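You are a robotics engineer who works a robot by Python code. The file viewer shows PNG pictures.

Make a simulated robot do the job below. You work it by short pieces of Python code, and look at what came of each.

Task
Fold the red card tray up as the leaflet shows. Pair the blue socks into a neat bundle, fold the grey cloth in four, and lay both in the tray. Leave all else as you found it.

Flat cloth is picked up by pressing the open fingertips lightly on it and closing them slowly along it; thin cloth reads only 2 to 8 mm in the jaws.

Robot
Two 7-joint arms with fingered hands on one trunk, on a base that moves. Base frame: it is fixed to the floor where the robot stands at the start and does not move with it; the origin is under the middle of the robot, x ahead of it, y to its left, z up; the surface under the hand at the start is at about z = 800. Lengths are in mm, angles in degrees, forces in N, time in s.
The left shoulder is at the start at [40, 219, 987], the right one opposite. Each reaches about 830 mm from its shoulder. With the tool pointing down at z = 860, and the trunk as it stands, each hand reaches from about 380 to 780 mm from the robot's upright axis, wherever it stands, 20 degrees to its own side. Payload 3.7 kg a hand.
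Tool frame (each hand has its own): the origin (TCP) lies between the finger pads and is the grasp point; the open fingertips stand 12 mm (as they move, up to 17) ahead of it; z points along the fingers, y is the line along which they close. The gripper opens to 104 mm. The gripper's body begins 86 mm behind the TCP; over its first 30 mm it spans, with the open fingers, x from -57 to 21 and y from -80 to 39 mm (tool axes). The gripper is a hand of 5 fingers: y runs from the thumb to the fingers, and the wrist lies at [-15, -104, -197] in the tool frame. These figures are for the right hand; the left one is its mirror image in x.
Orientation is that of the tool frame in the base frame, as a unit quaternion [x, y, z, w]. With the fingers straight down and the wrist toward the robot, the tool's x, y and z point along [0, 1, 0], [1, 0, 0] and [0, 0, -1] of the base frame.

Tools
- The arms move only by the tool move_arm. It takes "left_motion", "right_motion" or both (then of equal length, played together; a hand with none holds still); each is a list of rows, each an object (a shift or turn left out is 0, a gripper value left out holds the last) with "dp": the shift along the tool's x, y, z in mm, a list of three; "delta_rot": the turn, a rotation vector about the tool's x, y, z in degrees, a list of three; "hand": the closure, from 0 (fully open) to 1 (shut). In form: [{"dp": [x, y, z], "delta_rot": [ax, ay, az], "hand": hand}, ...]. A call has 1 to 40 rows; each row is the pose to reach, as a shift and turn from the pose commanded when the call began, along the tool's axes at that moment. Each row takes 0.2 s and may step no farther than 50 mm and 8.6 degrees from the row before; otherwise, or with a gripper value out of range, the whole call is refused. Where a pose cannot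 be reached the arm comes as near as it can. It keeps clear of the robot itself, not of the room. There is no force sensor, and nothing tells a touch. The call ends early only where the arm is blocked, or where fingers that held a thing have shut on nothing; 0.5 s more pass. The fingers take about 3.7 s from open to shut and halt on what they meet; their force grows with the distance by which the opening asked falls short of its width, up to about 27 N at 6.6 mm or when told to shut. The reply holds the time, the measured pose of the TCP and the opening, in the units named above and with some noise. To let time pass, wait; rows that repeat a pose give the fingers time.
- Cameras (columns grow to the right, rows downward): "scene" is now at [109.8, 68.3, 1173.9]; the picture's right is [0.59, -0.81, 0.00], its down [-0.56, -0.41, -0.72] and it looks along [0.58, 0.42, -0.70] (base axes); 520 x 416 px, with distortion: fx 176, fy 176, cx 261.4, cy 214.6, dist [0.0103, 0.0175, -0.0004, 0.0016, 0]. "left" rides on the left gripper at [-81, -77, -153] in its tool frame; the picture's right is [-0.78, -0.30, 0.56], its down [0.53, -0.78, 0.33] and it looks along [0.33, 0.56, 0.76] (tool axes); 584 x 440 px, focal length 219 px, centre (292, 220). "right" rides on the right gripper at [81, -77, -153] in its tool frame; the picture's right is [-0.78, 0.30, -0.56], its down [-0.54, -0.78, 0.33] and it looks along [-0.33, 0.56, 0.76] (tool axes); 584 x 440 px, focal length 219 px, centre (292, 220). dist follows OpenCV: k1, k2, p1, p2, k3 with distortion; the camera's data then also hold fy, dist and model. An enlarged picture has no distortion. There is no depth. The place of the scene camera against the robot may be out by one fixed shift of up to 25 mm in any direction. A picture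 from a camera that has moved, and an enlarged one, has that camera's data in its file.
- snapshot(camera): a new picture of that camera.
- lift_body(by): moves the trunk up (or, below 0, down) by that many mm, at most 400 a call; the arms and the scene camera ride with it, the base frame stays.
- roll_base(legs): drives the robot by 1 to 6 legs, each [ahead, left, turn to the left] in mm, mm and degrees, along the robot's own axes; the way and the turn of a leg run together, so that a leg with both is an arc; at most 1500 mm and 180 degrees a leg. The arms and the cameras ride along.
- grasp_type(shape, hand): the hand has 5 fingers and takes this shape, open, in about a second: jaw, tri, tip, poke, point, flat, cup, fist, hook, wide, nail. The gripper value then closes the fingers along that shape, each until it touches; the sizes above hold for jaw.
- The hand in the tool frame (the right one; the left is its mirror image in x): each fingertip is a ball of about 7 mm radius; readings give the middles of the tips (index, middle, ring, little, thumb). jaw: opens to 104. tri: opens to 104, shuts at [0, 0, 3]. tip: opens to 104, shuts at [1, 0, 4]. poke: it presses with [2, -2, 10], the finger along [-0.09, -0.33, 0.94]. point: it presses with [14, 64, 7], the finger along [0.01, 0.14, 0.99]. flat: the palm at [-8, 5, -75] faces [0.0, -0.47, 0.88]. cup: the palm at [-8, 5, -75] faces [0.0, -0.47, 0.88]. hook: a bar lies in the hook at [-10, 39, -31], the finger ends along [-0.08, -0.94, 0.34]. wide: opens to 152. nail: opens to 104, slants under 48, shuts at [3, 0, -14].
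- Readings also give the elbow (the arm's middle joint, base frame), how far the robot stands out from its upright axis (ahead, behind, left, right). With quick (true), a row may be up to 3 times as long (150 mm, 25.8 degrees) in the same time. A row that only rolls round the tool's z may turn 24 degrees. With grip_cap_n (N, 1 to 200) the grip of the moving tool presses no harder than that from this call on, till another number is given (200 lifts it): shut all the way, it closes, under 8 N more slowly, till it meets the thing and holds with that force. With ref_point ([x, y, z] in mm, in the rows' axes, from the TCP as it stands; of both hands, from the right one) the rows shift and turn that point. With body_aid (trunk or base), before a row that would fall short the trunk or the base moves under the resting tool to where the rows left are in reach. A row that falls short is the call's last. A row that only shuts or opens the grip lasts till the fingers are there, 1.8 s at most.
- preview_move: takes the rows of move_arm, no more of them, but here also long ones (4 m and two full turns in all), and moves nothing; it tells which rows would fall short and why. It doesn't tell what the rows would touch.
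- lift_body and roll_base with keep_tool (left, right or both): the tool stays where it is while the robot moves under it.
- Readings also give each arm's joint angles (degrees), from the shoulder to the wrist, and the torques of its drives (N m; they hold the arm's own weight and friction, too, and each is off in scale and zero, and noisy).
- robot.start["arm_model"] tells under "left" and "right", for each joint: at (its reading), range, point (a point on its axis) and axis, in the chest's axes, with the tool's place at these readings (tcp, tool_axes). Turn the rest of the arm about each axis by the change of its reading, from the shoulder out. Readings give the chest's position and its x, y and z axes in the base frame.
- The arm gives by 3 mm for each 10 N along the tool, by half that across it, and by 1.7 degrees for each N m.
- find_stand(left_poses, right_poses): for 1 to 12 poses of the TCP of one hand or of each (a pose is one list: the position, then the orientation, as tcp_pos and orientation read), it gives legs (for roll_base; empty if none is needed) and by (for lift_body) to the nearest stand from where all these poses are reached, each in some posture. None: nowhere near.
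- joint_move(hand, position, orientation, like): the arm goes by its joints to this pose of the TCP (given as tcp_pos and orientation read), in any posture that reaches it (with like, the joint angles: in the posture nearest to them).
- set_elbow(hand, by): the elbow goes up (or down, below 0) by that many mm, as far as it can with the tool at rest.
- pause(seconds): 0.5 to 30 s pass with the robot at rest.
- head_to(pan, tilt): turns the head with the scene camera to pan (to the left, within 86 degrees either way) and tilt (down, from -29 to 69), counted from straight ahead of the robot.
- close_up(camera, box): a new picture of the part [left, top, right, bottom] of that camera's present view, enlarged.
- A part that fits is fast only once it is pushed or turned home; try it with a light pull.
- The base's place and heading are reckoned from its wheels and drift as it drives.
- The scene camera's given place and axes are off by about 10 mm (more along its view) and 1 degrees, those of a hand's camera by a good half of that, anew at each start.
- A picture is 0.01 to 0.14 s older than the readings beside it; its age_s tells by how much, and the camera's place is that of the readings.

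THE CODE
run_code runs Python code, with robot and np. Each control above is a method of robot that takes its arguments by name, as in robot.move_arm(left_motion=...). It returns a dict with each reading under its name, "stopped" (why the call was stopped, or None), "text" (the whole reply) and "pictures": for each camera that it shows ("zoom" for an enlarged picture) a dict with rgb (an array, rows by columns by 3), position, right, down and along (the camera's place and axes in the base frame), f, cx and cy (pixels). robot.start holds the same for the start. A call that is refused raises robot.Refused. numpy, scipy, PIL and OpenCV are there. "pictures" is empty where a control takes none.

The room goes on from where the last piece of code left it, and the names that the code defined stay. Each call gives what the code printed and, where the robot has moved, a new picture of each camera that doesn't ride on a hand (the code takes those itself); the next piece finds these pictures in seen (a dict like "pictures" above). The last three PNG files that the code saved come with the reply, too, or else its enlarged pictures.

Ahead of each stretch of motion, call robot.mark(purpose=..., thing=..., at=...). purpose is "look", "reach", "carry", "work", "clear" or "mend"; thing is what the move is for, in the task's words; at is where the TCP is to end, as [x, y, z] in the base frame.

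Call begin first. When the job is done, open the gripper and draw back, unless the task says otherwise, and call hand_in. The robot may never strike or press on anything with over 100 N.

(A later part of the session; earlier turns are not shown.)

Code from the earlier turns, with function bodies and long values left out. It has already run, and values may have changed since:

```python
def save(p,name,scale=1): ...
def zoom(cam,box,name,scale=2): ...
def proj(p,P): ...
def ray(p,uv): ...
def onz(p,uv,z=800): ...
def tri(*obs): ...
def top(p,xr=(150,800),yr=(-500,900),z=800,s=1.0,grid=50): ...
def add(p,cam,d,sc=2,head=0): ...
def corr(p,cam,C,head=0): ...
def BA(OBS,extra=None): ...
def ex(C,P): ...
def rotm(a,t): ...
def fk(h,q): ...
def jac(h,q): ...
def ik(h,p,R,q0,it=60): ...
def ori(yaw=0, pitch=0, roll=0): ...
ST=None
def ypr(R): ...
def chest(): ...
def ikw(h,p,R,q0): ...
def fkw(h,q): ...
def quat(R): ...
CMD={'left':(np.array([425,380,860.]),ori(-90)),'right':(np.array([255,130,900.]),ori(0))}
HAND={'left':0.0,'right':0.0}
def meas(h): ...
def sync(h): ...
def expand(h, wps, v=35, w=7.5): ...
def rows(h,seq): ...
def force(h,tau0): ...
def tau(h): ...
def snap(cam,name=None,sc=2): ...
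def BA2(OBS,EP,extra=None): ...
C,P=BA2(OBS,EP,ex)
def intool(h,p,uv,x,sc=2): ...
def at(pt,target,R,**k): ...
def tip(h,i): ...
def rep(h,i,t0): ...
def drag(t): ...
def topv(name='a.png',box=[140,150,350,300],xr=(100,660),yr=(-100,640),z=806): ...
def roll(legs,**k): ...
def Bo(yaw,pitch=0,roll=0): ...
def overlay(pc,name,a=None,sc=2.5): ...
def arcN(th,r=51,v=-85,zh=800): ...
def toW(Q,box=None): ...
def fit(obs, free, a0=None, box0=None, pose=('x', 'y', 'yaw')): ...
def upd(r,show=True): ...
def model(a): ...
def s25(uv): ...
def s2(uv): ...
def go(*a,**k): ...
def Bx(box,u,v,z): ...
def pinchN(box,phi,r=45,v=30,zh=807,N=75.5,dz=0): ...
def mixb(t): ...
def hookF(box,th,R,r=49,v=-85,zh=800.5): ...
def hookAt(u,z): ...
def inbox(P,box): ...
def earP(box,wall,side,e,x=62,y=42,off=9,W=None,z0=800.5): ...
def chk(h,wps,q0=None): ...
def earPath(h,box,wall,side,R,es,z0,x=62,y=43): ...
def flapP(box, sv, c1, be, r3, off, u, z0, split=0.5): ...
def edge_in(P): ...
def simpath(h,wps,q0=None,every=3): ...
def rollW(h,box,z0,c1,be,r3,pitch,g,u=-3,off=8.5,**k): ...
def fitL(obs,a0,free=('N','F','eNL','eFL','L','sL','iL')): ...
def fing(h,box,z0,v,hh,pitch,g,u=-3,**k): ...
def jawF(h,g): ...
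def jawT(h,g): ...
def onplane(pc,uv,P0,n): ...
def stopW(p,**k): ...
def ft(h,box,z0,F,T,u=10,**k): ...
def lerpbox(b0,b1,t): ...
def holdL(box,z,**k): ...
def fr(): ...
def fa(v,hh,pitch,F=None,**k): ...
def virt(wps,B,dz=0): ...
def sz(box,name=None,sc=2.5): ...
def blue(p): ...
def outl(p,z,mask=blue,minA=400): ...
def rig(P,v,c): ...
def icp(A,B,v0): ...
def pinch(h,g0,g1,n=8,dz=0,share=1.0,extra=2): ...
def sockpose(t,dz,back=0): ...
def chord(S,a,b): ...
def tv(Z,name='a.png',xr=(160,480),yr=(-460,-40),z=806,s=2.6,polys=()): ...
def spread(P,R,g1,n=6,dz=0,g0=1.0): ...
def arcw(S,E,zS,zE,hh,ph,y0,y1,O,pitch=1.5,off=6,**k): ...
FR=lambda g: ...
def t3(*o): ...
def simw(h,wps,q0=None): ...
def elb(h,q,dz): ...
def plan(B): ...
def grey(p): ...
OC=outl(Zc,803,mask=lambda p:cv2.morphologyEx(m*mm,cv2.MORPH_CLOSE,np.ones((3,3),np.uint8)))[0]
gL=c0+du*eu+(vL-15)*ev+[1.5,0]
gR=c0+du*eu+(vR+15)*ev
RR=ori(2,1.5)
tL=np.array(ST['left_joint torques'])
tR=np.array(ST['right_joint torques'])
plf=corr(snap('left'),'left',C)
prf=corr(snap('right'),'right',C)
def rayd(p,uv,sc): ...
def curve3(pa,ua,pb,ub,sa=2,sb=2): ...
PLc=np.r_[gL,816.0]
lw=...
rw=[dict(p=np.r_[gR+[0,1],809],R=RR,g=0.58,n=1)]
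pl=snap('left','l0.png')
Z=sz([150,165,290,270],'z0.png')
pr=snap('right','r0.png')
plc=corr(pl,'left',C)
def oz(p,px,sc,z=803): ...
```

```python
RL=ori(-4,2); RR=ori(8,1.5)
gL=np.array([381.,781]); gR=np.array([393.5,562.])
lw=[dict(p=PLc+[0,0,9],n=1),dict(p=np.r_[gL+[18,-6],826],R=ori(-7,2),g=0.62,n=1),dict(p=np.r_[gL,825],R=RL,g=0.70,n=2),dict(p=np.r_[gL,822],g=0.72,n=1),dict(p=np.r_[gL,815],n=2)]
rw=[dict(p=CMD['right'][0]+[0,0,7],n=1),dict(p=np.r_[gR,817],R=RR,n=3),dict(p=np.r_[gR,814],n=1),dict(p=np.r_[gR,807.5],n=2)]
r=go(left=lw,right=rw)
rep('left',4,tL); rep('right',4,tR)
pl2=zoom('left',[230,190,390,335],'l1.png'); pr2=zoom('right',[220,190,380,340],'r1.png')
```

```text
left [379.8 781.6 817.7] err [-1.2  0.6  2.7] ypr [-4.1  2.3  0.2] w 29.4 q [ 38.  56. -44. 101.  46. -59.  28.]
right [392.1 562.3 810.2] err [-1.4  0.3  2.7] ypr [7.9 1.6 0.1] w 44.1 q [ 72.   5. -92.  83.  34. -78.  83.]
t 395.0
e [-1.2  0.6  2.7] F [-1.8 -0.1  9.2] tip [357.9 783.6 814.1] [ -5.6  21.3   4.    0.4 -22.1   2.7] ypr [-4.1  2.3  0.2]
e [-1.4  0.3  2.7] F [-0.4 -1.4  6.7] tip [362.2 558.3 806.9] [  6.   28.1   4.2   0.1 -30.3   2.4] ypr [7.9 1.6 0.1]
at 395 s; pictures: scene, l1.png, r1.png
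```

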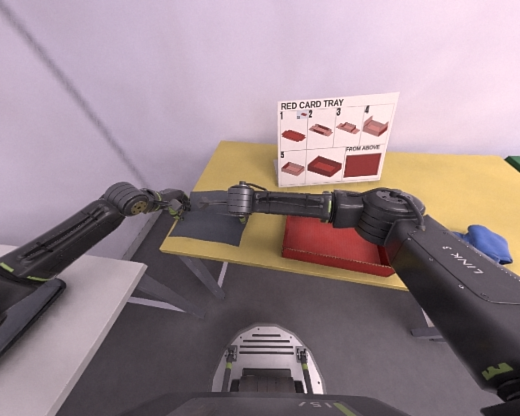

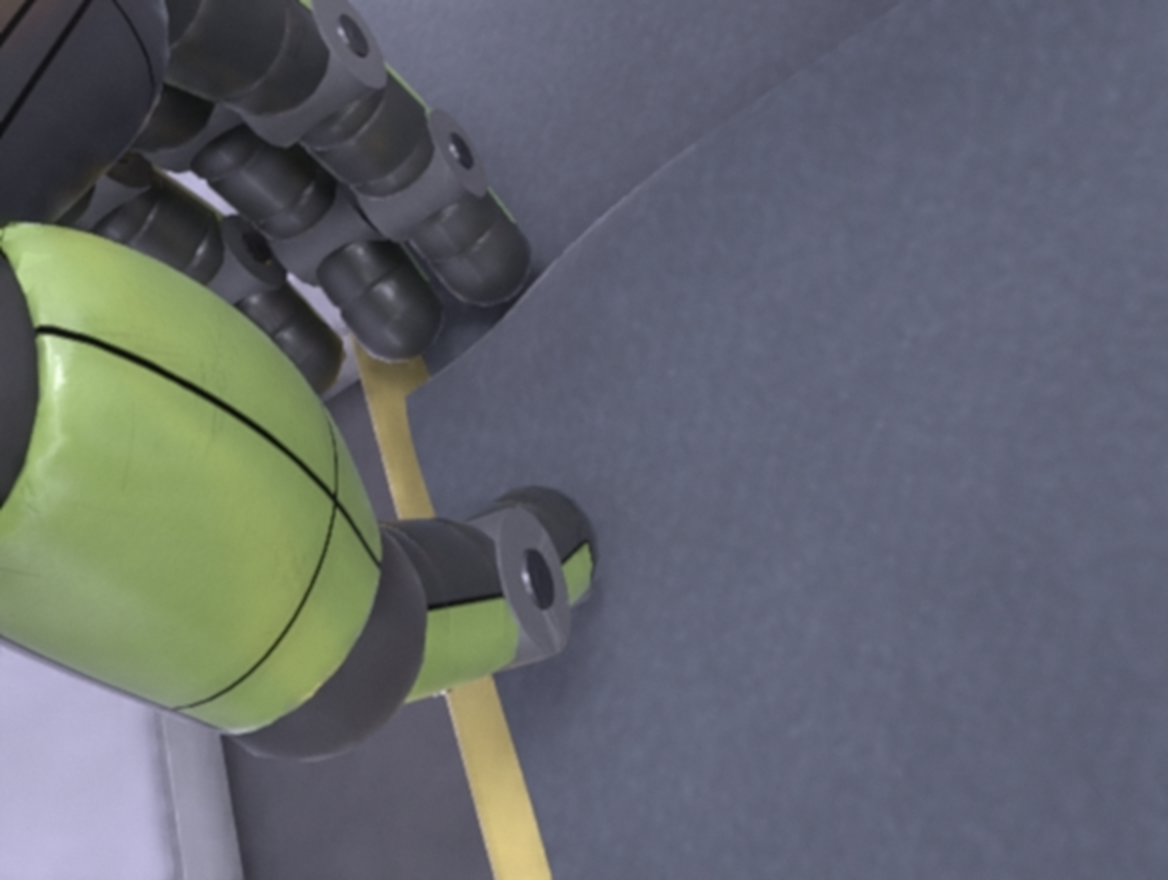

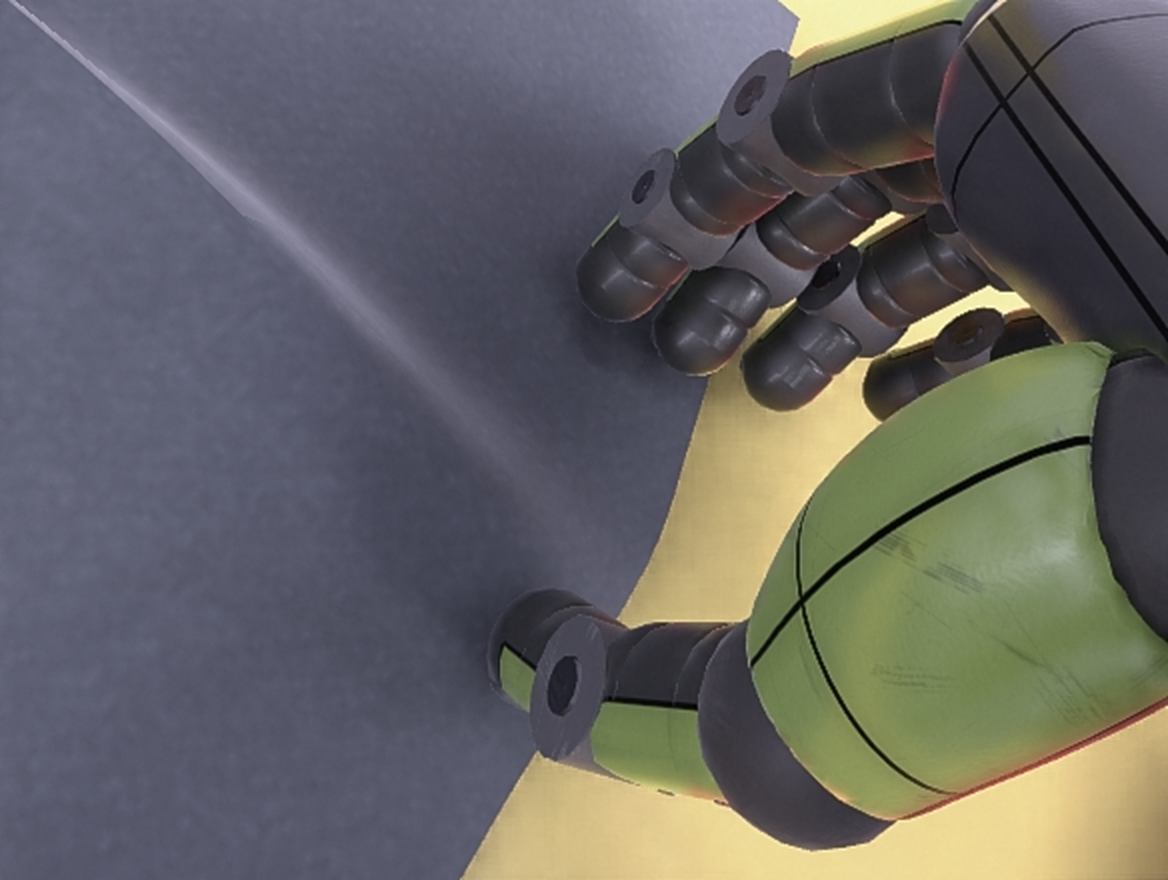

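```python
lw=[dict(p=np.r_[gL+[0,-0.3*k],816.3],R=ori(-4,2),g=0.72-0.04*k,n=1) for k in range(1,7)]
r=go(left=lw,right=[dict(p=np.r_[gR,808.7],n=2)])
rep('left',4,tL); rep('right',4,tR)
pl2=zoom('left',[230,190,390,335],'l1.png'); pr=snap('right','r0.png'); Z=sz([150,165,290,270],'z0.png')
```

```text
left [380.9 779.8 818.1] err [-0.1  0.6  1.8] ypr [-4.1  1.9  0.2] w 58.8 q [ 38.  55. -44. 101.  46. -60.  28.]
right [392.8 562.5 810.7] err [-0.7  0.5  2. ] ypr [8.  1.5 0.1] w 43.5 q [ 72.   5. -92.  83.  34. -78.  83.]
t 396.9
e [-0.1  0.6  1.8] F [-1.7  0.   9.5] tip [341.6 782.8 813.4] [ -6.3  33.7   3.9   0.1 -39.5   3.4] ypr [-4.1  1.9  0.2]
e [-0.7  0.5  2. ] F [-0.9 -2.1  6.4] tip [362.9 558.4 807.5] [  6.   28.1   4.2   0.1 -30.3   2.4] ypr [8.  1.5 0.1]
at 397 s; pictures: scene, l1.png, r0.png, z0.png
```

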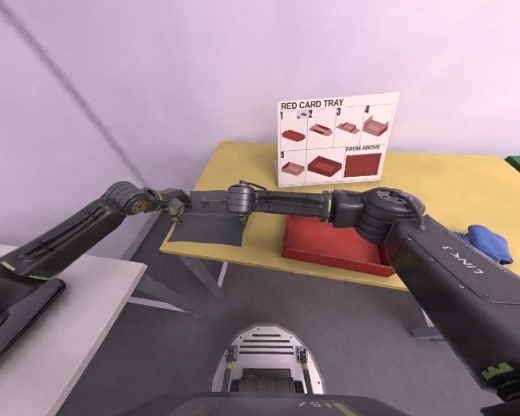

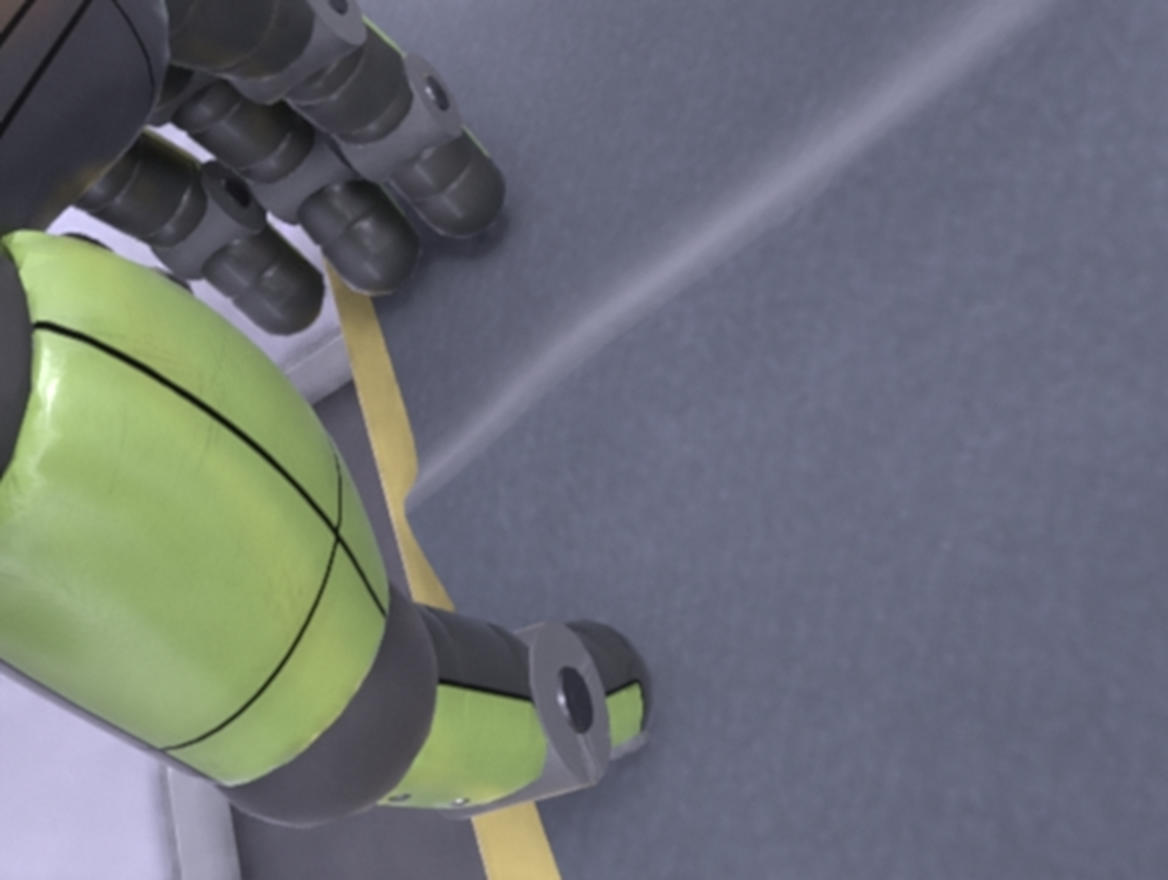

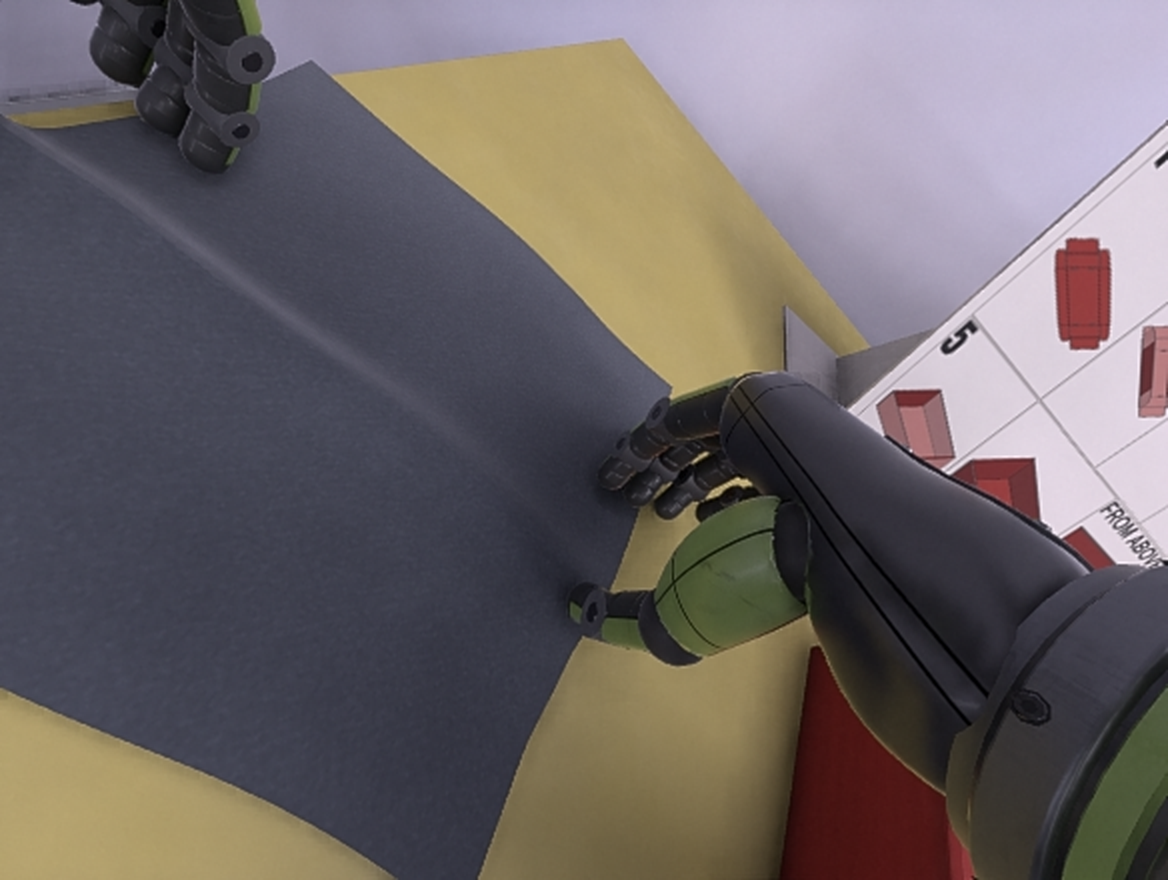

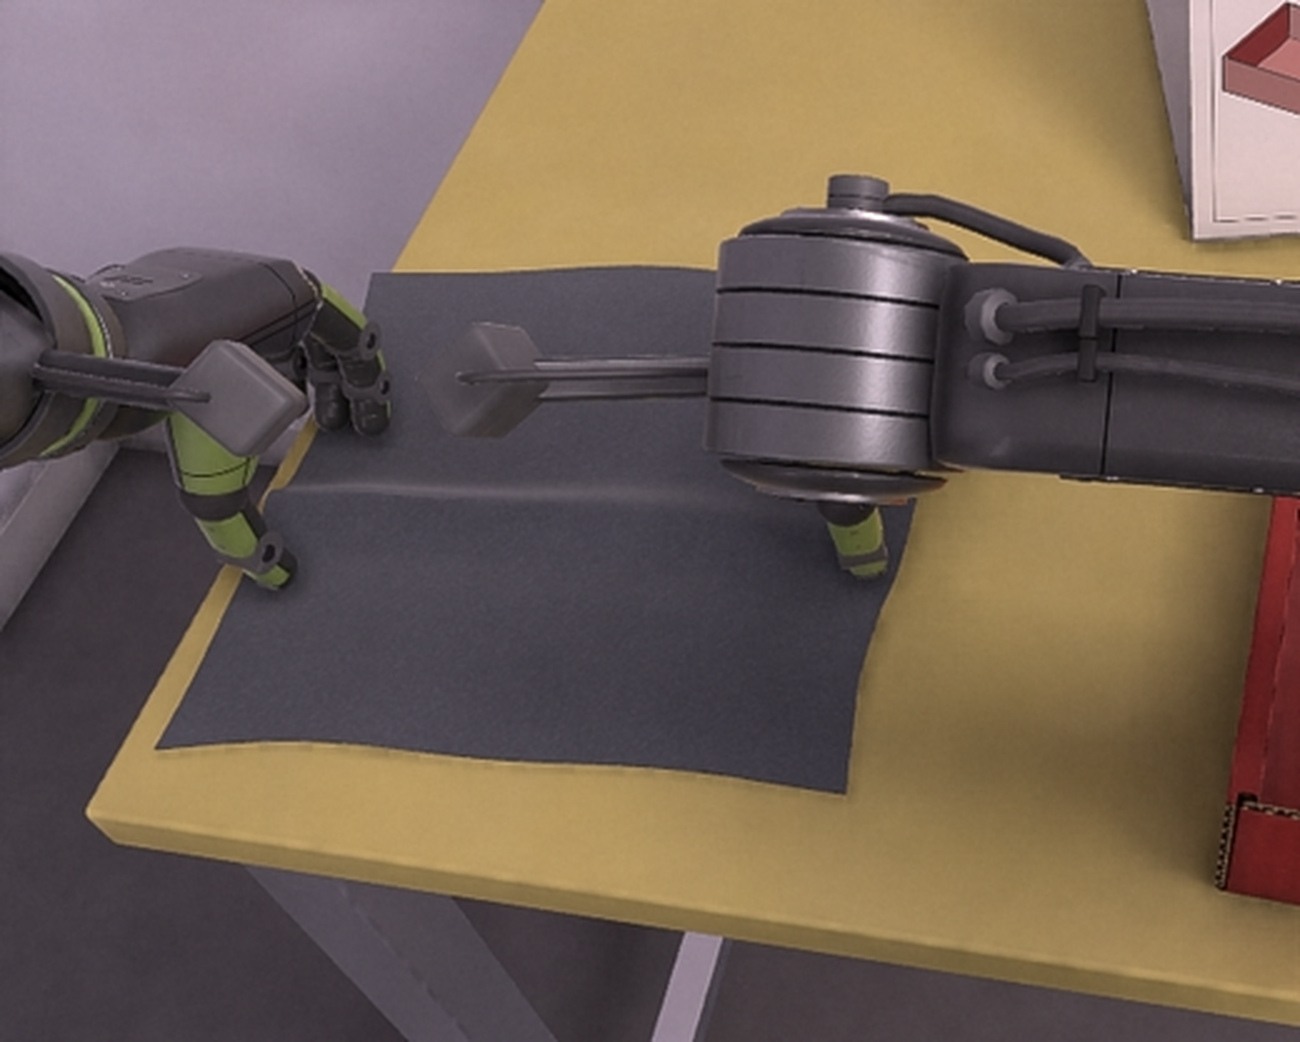

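```python
prc=corr(pr,'right',C); pl=snap('left','l0.png'); plc=corr(pl,'left',C)
NL,NR,FL=oz(Z,(156,749),2.5),oz(Z,(847,794),2.5),oz(Z,(372,273),2.5,802)
print(NL,NR,FL,'FL rc',oz(prc,(312,60),2,799.5),'FR rc',oz(prc,(671,387),2,800))
print('ruck',[oz(Z,q,2.5,808) for q in ((272,492),(400,490),(560,490))],oz(Z,(720,495),2.5,804))
print([tip(h,i).round(1) for h in ('left','right') for i in (0,1,4)])
for px in ((358,420),(262,572),(855,560)): print(oz(Z,px,2.5,811))
```

```text
[266.7 797.6] [268.4 549.3] [505.5 800.3] FL rc [507.7 804. ] FR rc [516.6 551. ]
ruck [array([378.4, 795.5]), array([383.1, 745. ]), array([387.8, 681.7])] [392.9 619.5]
[array([414.2, 771.1, 815.3]), array([415.6, 788. , 815.1]), array([341.6, 782.8, 813.4]), array([419.9, 572.4, 807.2]), array([422.7, 556.5, 807.5]), array([362.9, 558.4, 807.5])]
[414.7 772. ]
[338.9 783.1]
[361.1 560. ]
at 397 s; pictures: l0.png
```

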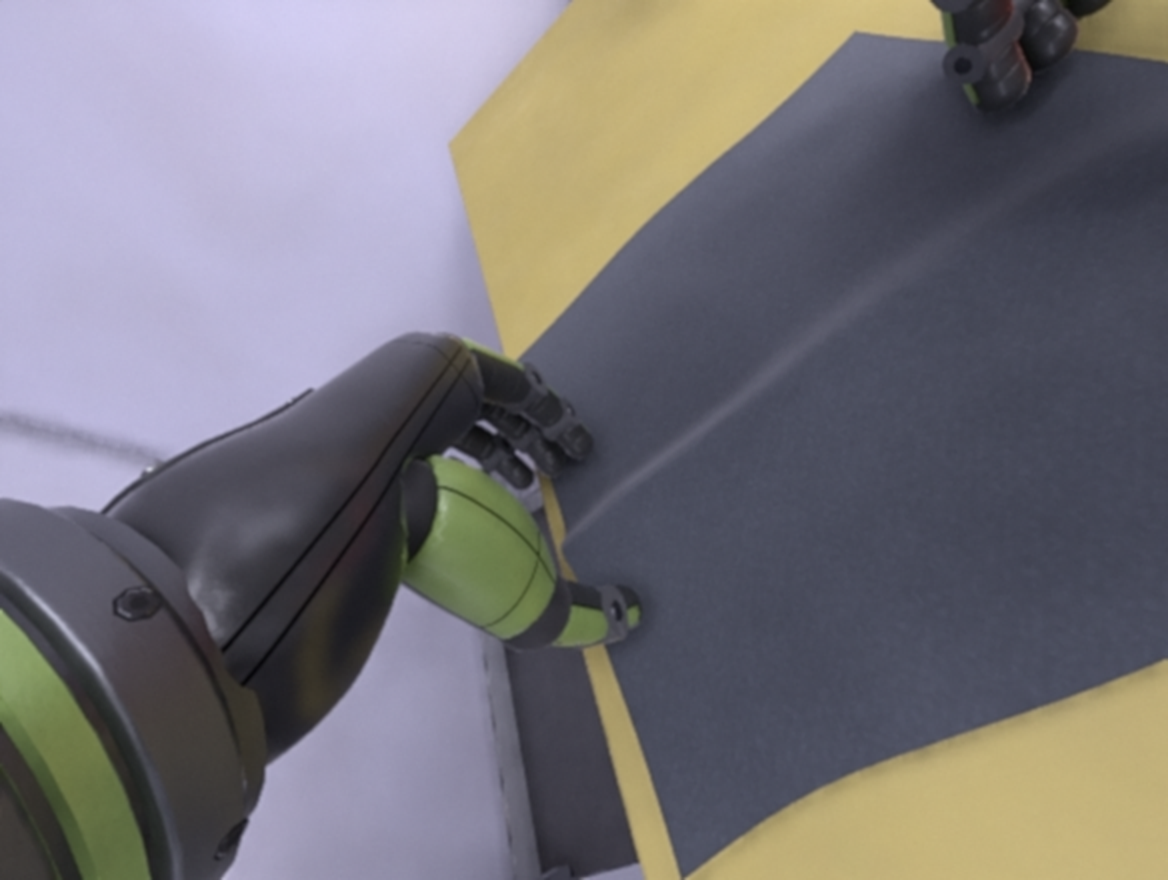

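```python
gL=np.array([389.,779]); gR=np.array([395.,562.5])
def tips(g):
    gs=[0.4,0.58,0.72,0.80,0.88,0.94,1.0]
    return (np.array([0,np.interp(g,gs,[38.5,29.3,22,18,14.5,12,10]),np.interp(g,gs,[4,4.2,4.2,4.1,4,3.9,3.8])]),
            np.array([0,np.interp(g,gs,[-39,-29.7,-22.5,-18.5,-14,-10,-5]),np.interp(g,gs,[3,2.9,2.6,2.2,1.4,0.5,-0.3])]))
def flatp(xy,zt,yaw,g,maxp=11,**k):
    # both tips level at height zt, their middle over xy
    F,T=tips(g); pt=min(maxp,np.degrees(np.arctan2(F[2]-T[2],F[1]-T[1]))); R=ori(yaw,pt)
    p=np.r_[xy,0]-R@((F+T)/2)*[1,1,0]; p[2]=zt-(R@F)[2]
    return dict(p=p,R=R,g=g,**{'n':1,**k})
zL,zR=812.3,804.7
lw=[dict(p=CMD['left'][0]+[0,0,7],n=1),flatp(gL,820,-4,0.55),flatp(gL,820,-4,0.62),flatp(gL,817,-4,0.62),flatp(gL,zL,-4,0.62,n=2)]
rw=[dict(p=CMD['right'][0]+[0,0,6],n=1),flatp(gR,812,7,0.62),flatp(gR,812,7,0.62),flatp(gR,809,7,0.62),flatp(gR,zR,7,0.62,n=2)]
gsq=[0.655,0.69,0.725,0.76,0.795]
lw+=[flatp(gL,zL,-4,g) for g in gsq]; rw+=[flatp(gR,zR,7,g) for g in gsq]
robot.mark(purpose='work',thing='grey cloth, first fold',at=[395,562,808])
r=go(left=lw,right=rw)
rep('left',4,tL); rep('right',4,tR)
pl2=zoom('left',[230,190,390,335],'l1.png'); pr2=zoom('right',[220,190,380,340],'r1.png'); Z=sz([150,165,290,270],'z0.png')
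```

```text
left [388.1 779.1 815. ] err [-1.   0.1 -0.5] ypr [-4.1  3.1  0.1] w 14.4 q [ 38.  54. -44. 100.  46. -58.  28.]
right [394.  562.6 806.7] err [-1.1  0.1 -1.2] ypr [ 7.2  2.8 -0.1] w 20.7 q [ 71.   5. -92.  83.  32. -78.  84.]
t 399.6
e [-1.   0.1 -0.5] F [ 0.8 -0.7  4.8] tip [384.4 778.4 815.8] [-6.3  9.2  1.3 -1.  -3.6 -1. ] ypr [-4.1  3.1  0.1]
e [-1.1  0.1 -1.2] F [ 0.  -0.7  2.1] tip [390.9 563.5 809.1] [ 5.1 11.7  2.3  1.3 -2.8 -2.5] ypr [ 7.2  2.8 -0.1]
at 400 s; pictures: scene, l1.png, r1.png, z0.png
```

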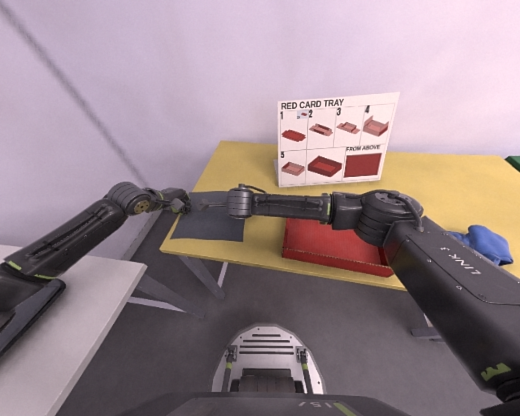

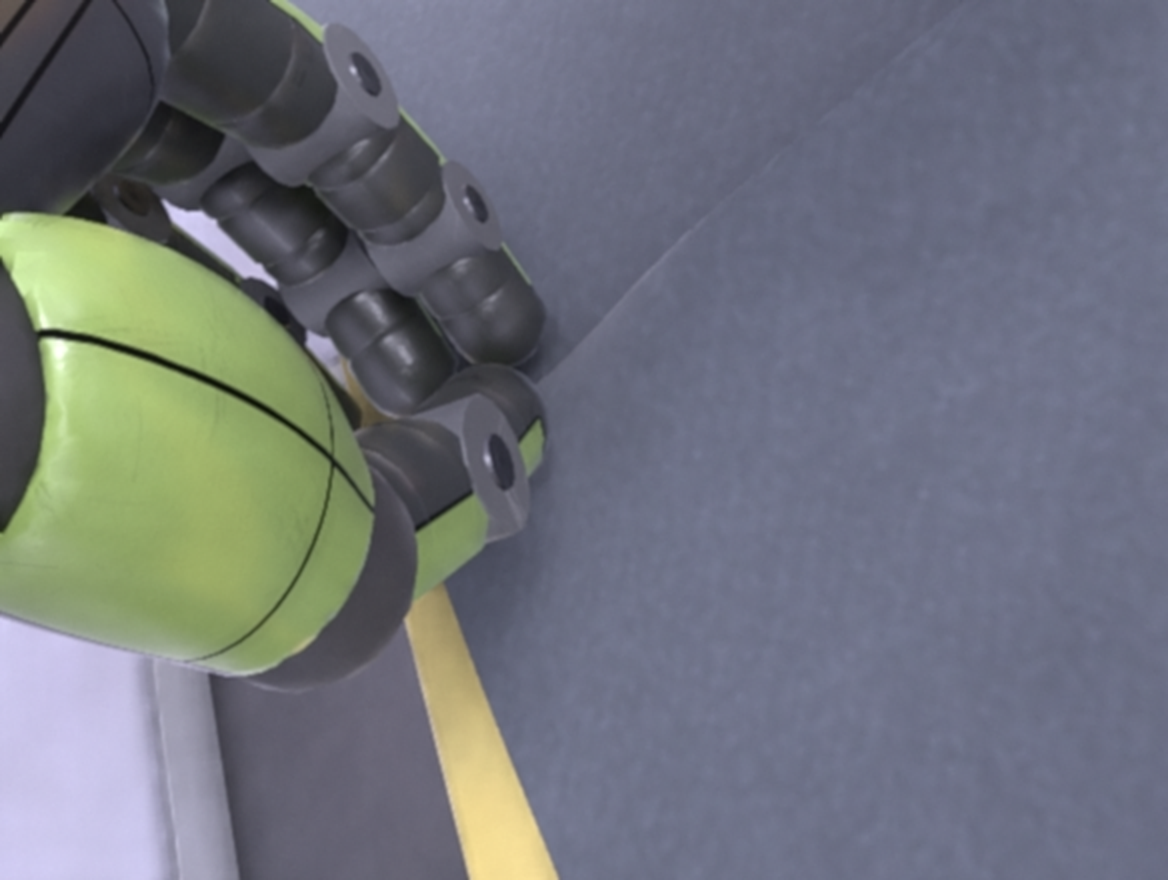

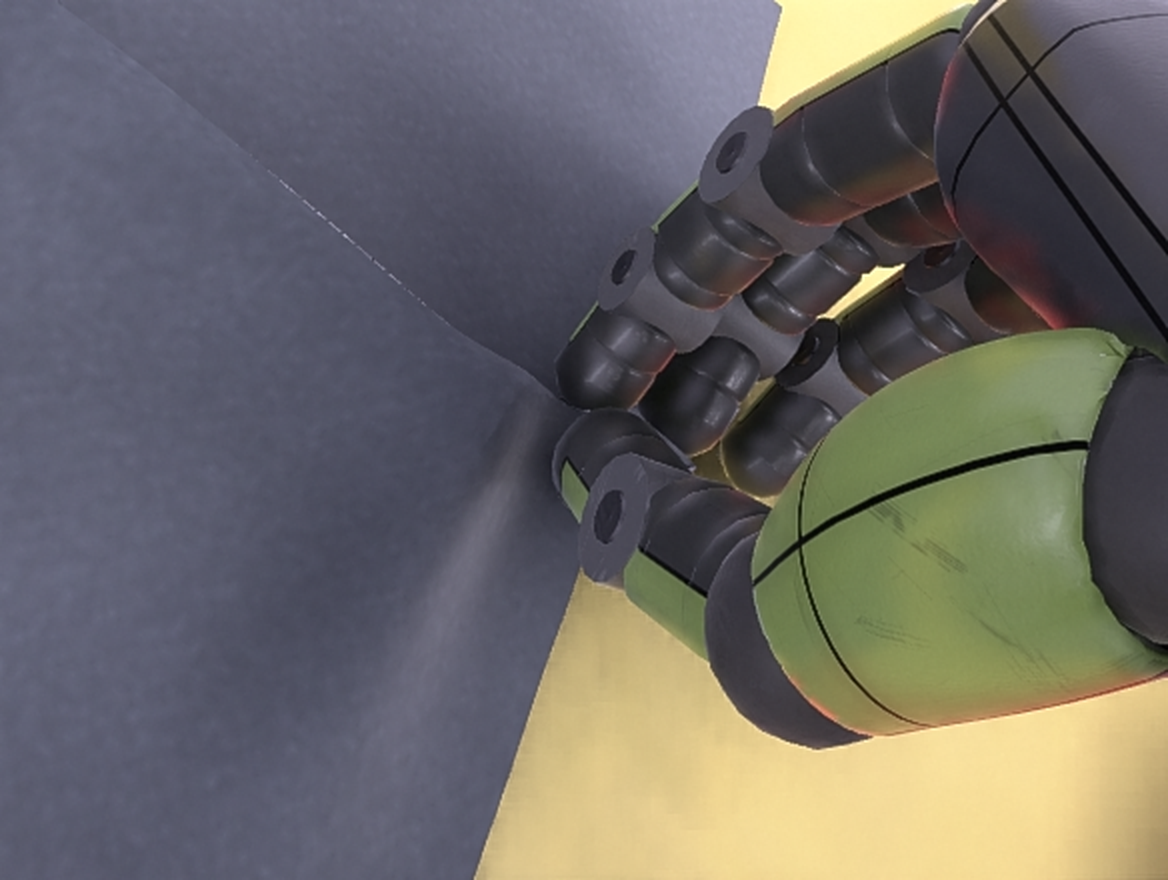

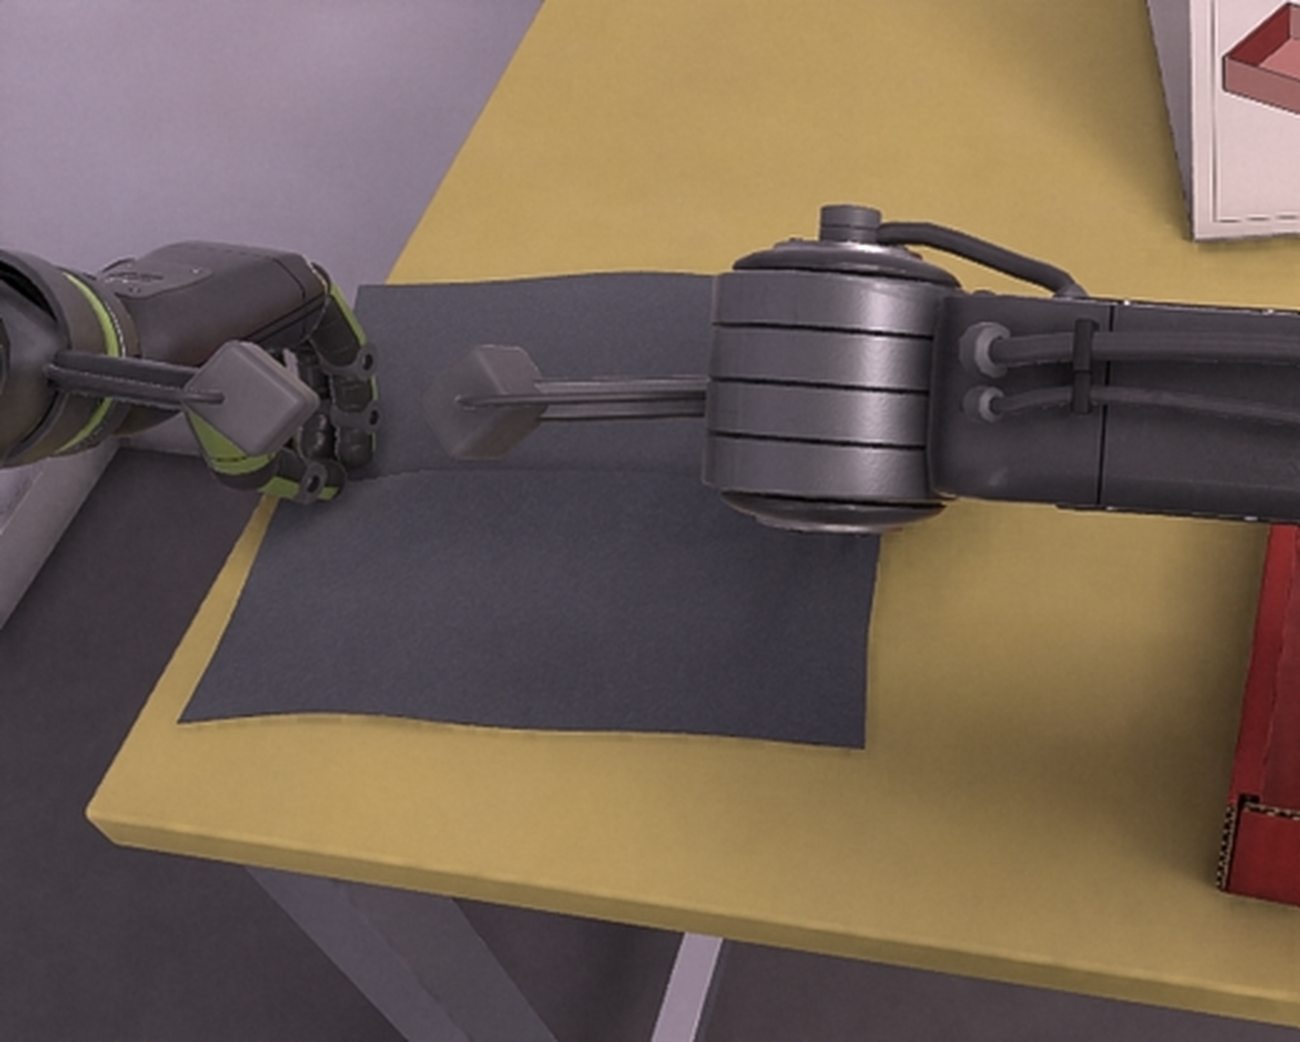

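```python
PL,RL=CMD['left']; PR,RR=CMD['right']
r=go(left=[dict(p=PL+[0,0,-0.5],g=1,n=1),dict(p=PL+[0,0,0.5],n=1),dict(p=PL+[0,0,8],n=1),dict(p=PL+[0,-1,20],n=1)],right=[dict(p=PR+[0,0,-0.5],g=1,n=1),dict(p=PR+[0,0,0.5],n=1),dict(p=PR+[0,0,8],n=1),dict(p=PR+[0,0,20],n=1)])
print(np.array(ST['left_fingertips'])[[0,1,4]],np.array(ST['right_fingertips'])[[0,1,4]])
pl2=snap('left','l1.png'); pr2=snap('right','r1.png'); Z=sz([150,165,290,270],'z0.png')
```

```text
STOPPED stopped in row 4 (left hand): the held thing left the tool; the commanded pose is now the measured one
time_s: 401.1
left_tcp_pos: [387.7, 778.7, 833.8]
left_orientation: [0.732, 0.681, 0.018, 0.018]
left_width: 0.0
left_shape: jaw
left_fingertips: [[-7.5, 4.8, 5.1], [11.9, 1.2, 4.8], [28.1, -1.1, 0.3], [42.5, 1.4, -12.2], [0.8, -4.5, 4.0]]
left_joint angles: [39.8, 54.9, -43.1, 101.6, 47.0, -61.1, 27.5]
left_joint torques: [13.41, 5.83, 7.26, 1.43, -0.29, 0.64, -0.02]
left_elbow: [6.9, 922.1, 999.1]
right_tcp_pos: [393.5, 562.2, 826.8]
right_orientation: [0.661, 0.75, 0.018, 0.018]
right_width: 3.6
right_shape: jaw
right_fingertips: [[2.6, 9.9, 3.8], [-12.1, 7.6, 2.5], [-27.9, 5.1, 0.7], [-42.
left [387.7 778.7 833.8] err [-1.4  0.7 -1.7] ypr [-4.1  2.9  0.1] w 0.0 q [ 40.  55. -43. 102.  47. -61.  28.]
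right [393.5 562.2 826.8] err [-1.6 -0.3 -1.1] ypr [ 7.2  2.9 -0.2] w 3.6 q [ 74.   5. -92.  85.  34. -80.  84.]
t 401.1
!! []
[[-7.5  4.8  5.1]
 [11.9  1.2  4.8]
 [ 0.8 -4.5  4. ]] [[  2.6   9.9   3.8]
 [-12.1   7.6   2.5]
 [ -0.7   0.7  -1.1]]
at 402 s; pictures: scene, l1.png, r1.png, z0.png
```

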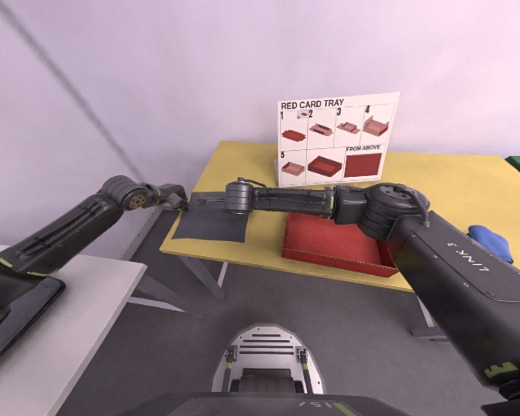

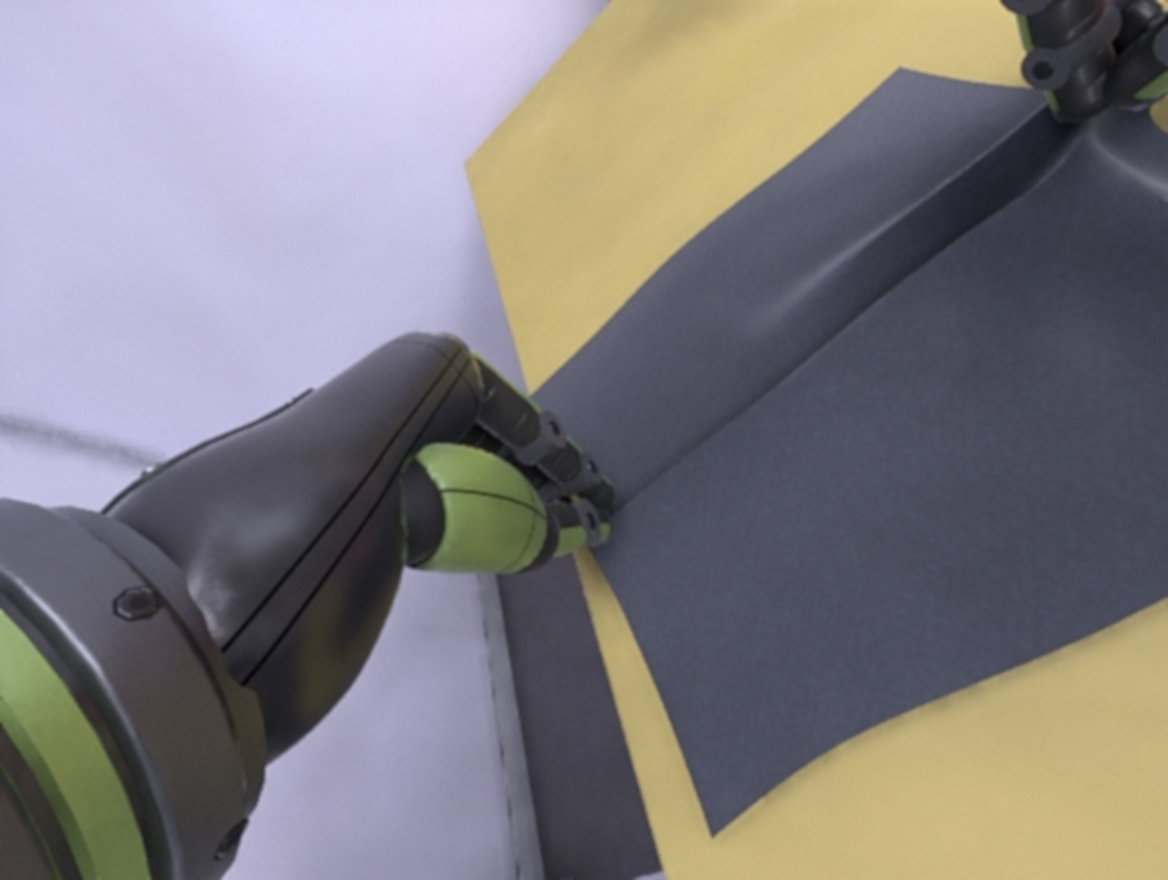

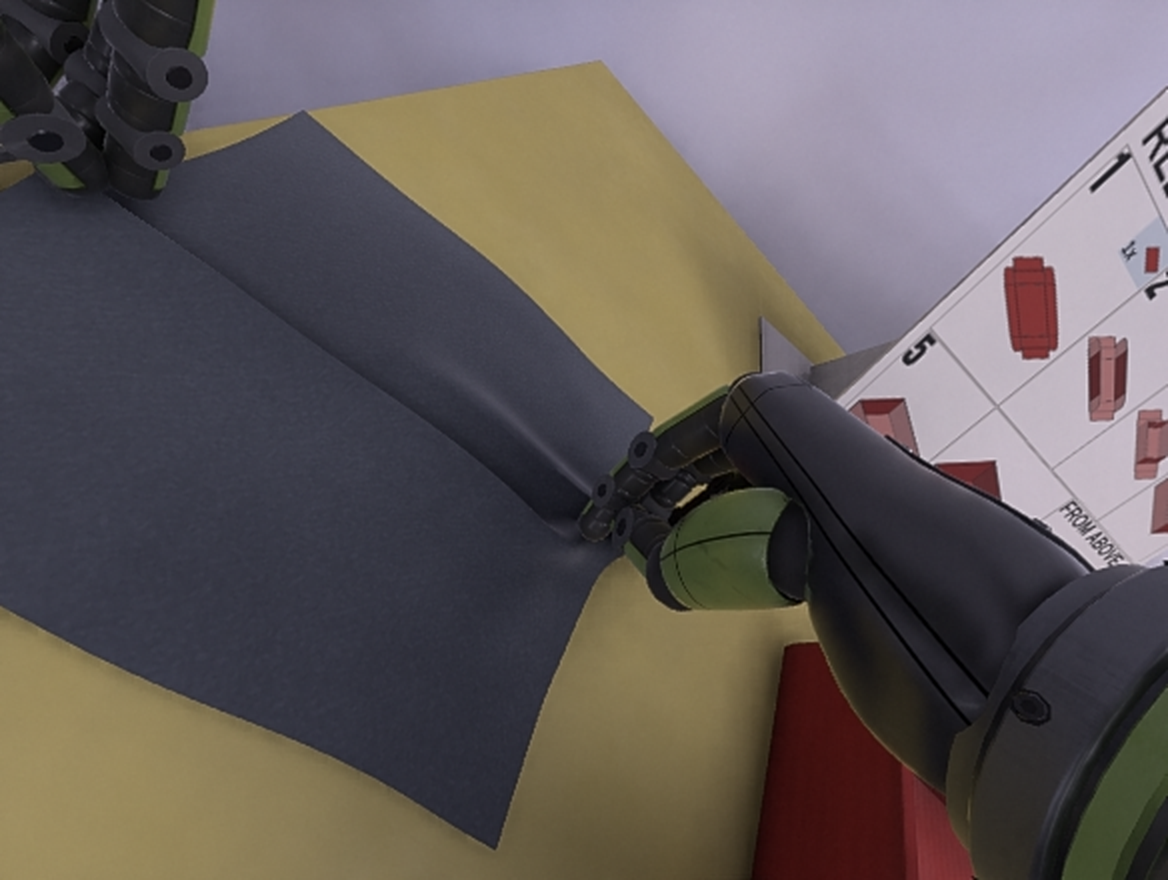

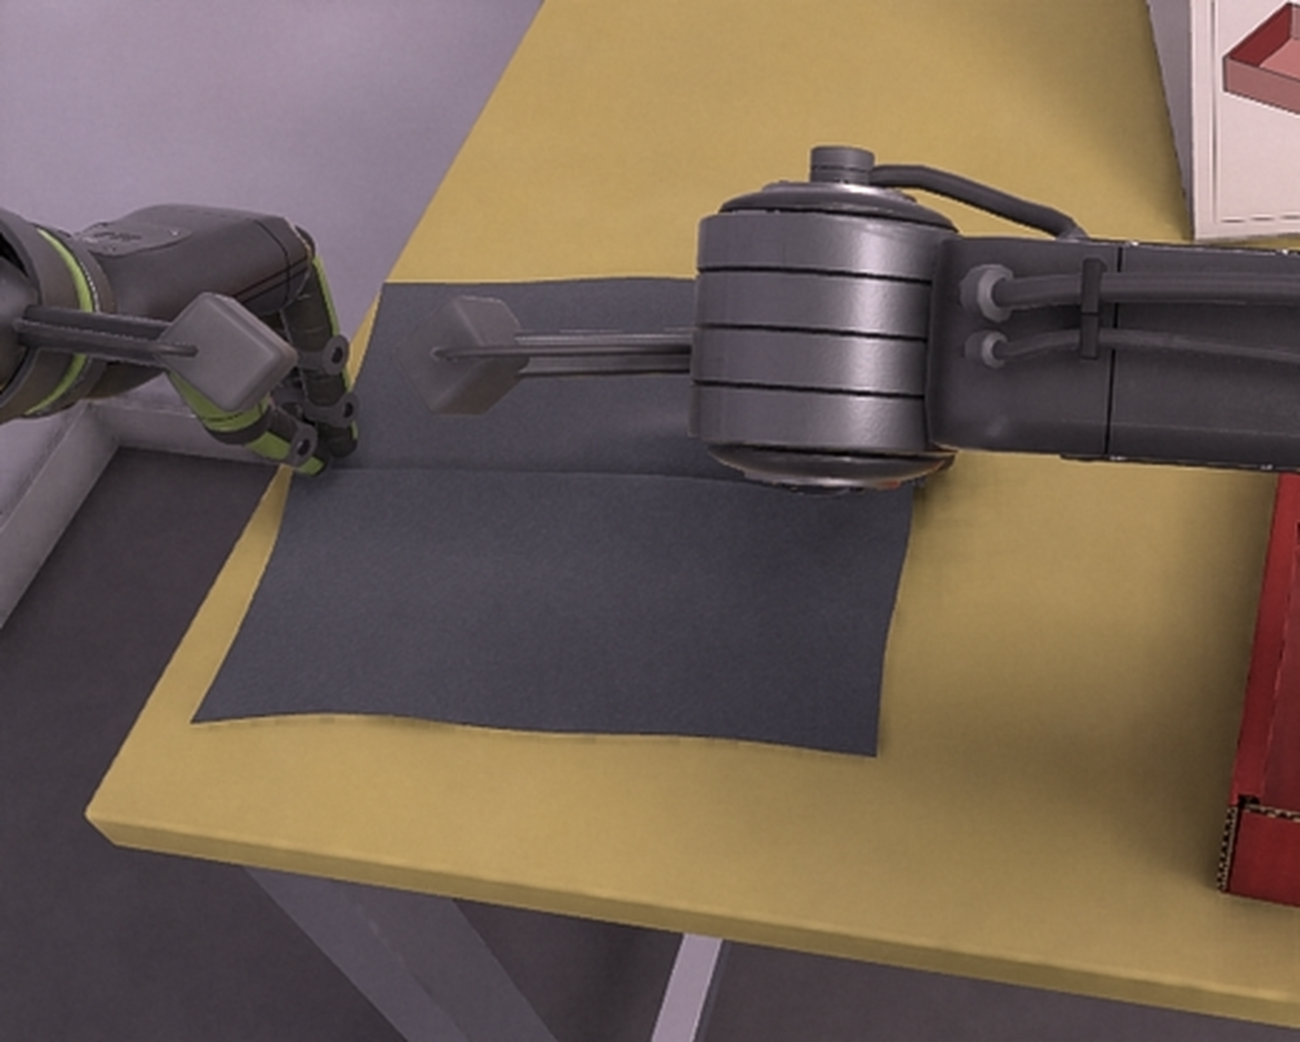

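```python
import inspect
Z=sz([150,150,300,280],'s.png')
L=snap('left','l.png'); Rr=snap('right','r.png')
print(meas('left'),meas('right'))
print({k:v for k,v in ST.items() if 'opening' in k or 'fingertips' in k or 'joint angles' in k})
```

```text
(array([387.7, 778.7, 833.8]), array([[ 0.1,  1. ,  0.1],
       [ 1. , -0.1, -0. ],
       [ 0. ,  0.1, -1. ]])) (array([393.5, 562.2, 826.8]), array([[-0.1,  1. ,  0.1],
       [ 1. ,  0.1,  0. ],
       [-0. ,  0.1, -1. ]]))
{'left_fingertips': [[-7.5, 4.8, 5.1], [11.9, 1.2, 4.8], [28.1, -1.1, 0.3], [42.5, 1.4, -12.2], [0.8, -4.5, 4.0]], 'left_joint angles': [39.8, 54.9, -43.1, 101.6, 47.0, -61.1, 27.5], 'right_fingertips': [[2.6, 9.9, 3.8], [-12.1, 7.6, 2.5], [-27.9, 5.1, 0.7], [-42.4, 8.2, -12.5], [-0.7, 0.7, -1.1]], 'right_joint angles': [73.7, 5.2, -91.7, 85.3, 34.1, -79.7, 84.5]}
at 405 s; pictures: s.png, l.png, r.png
```

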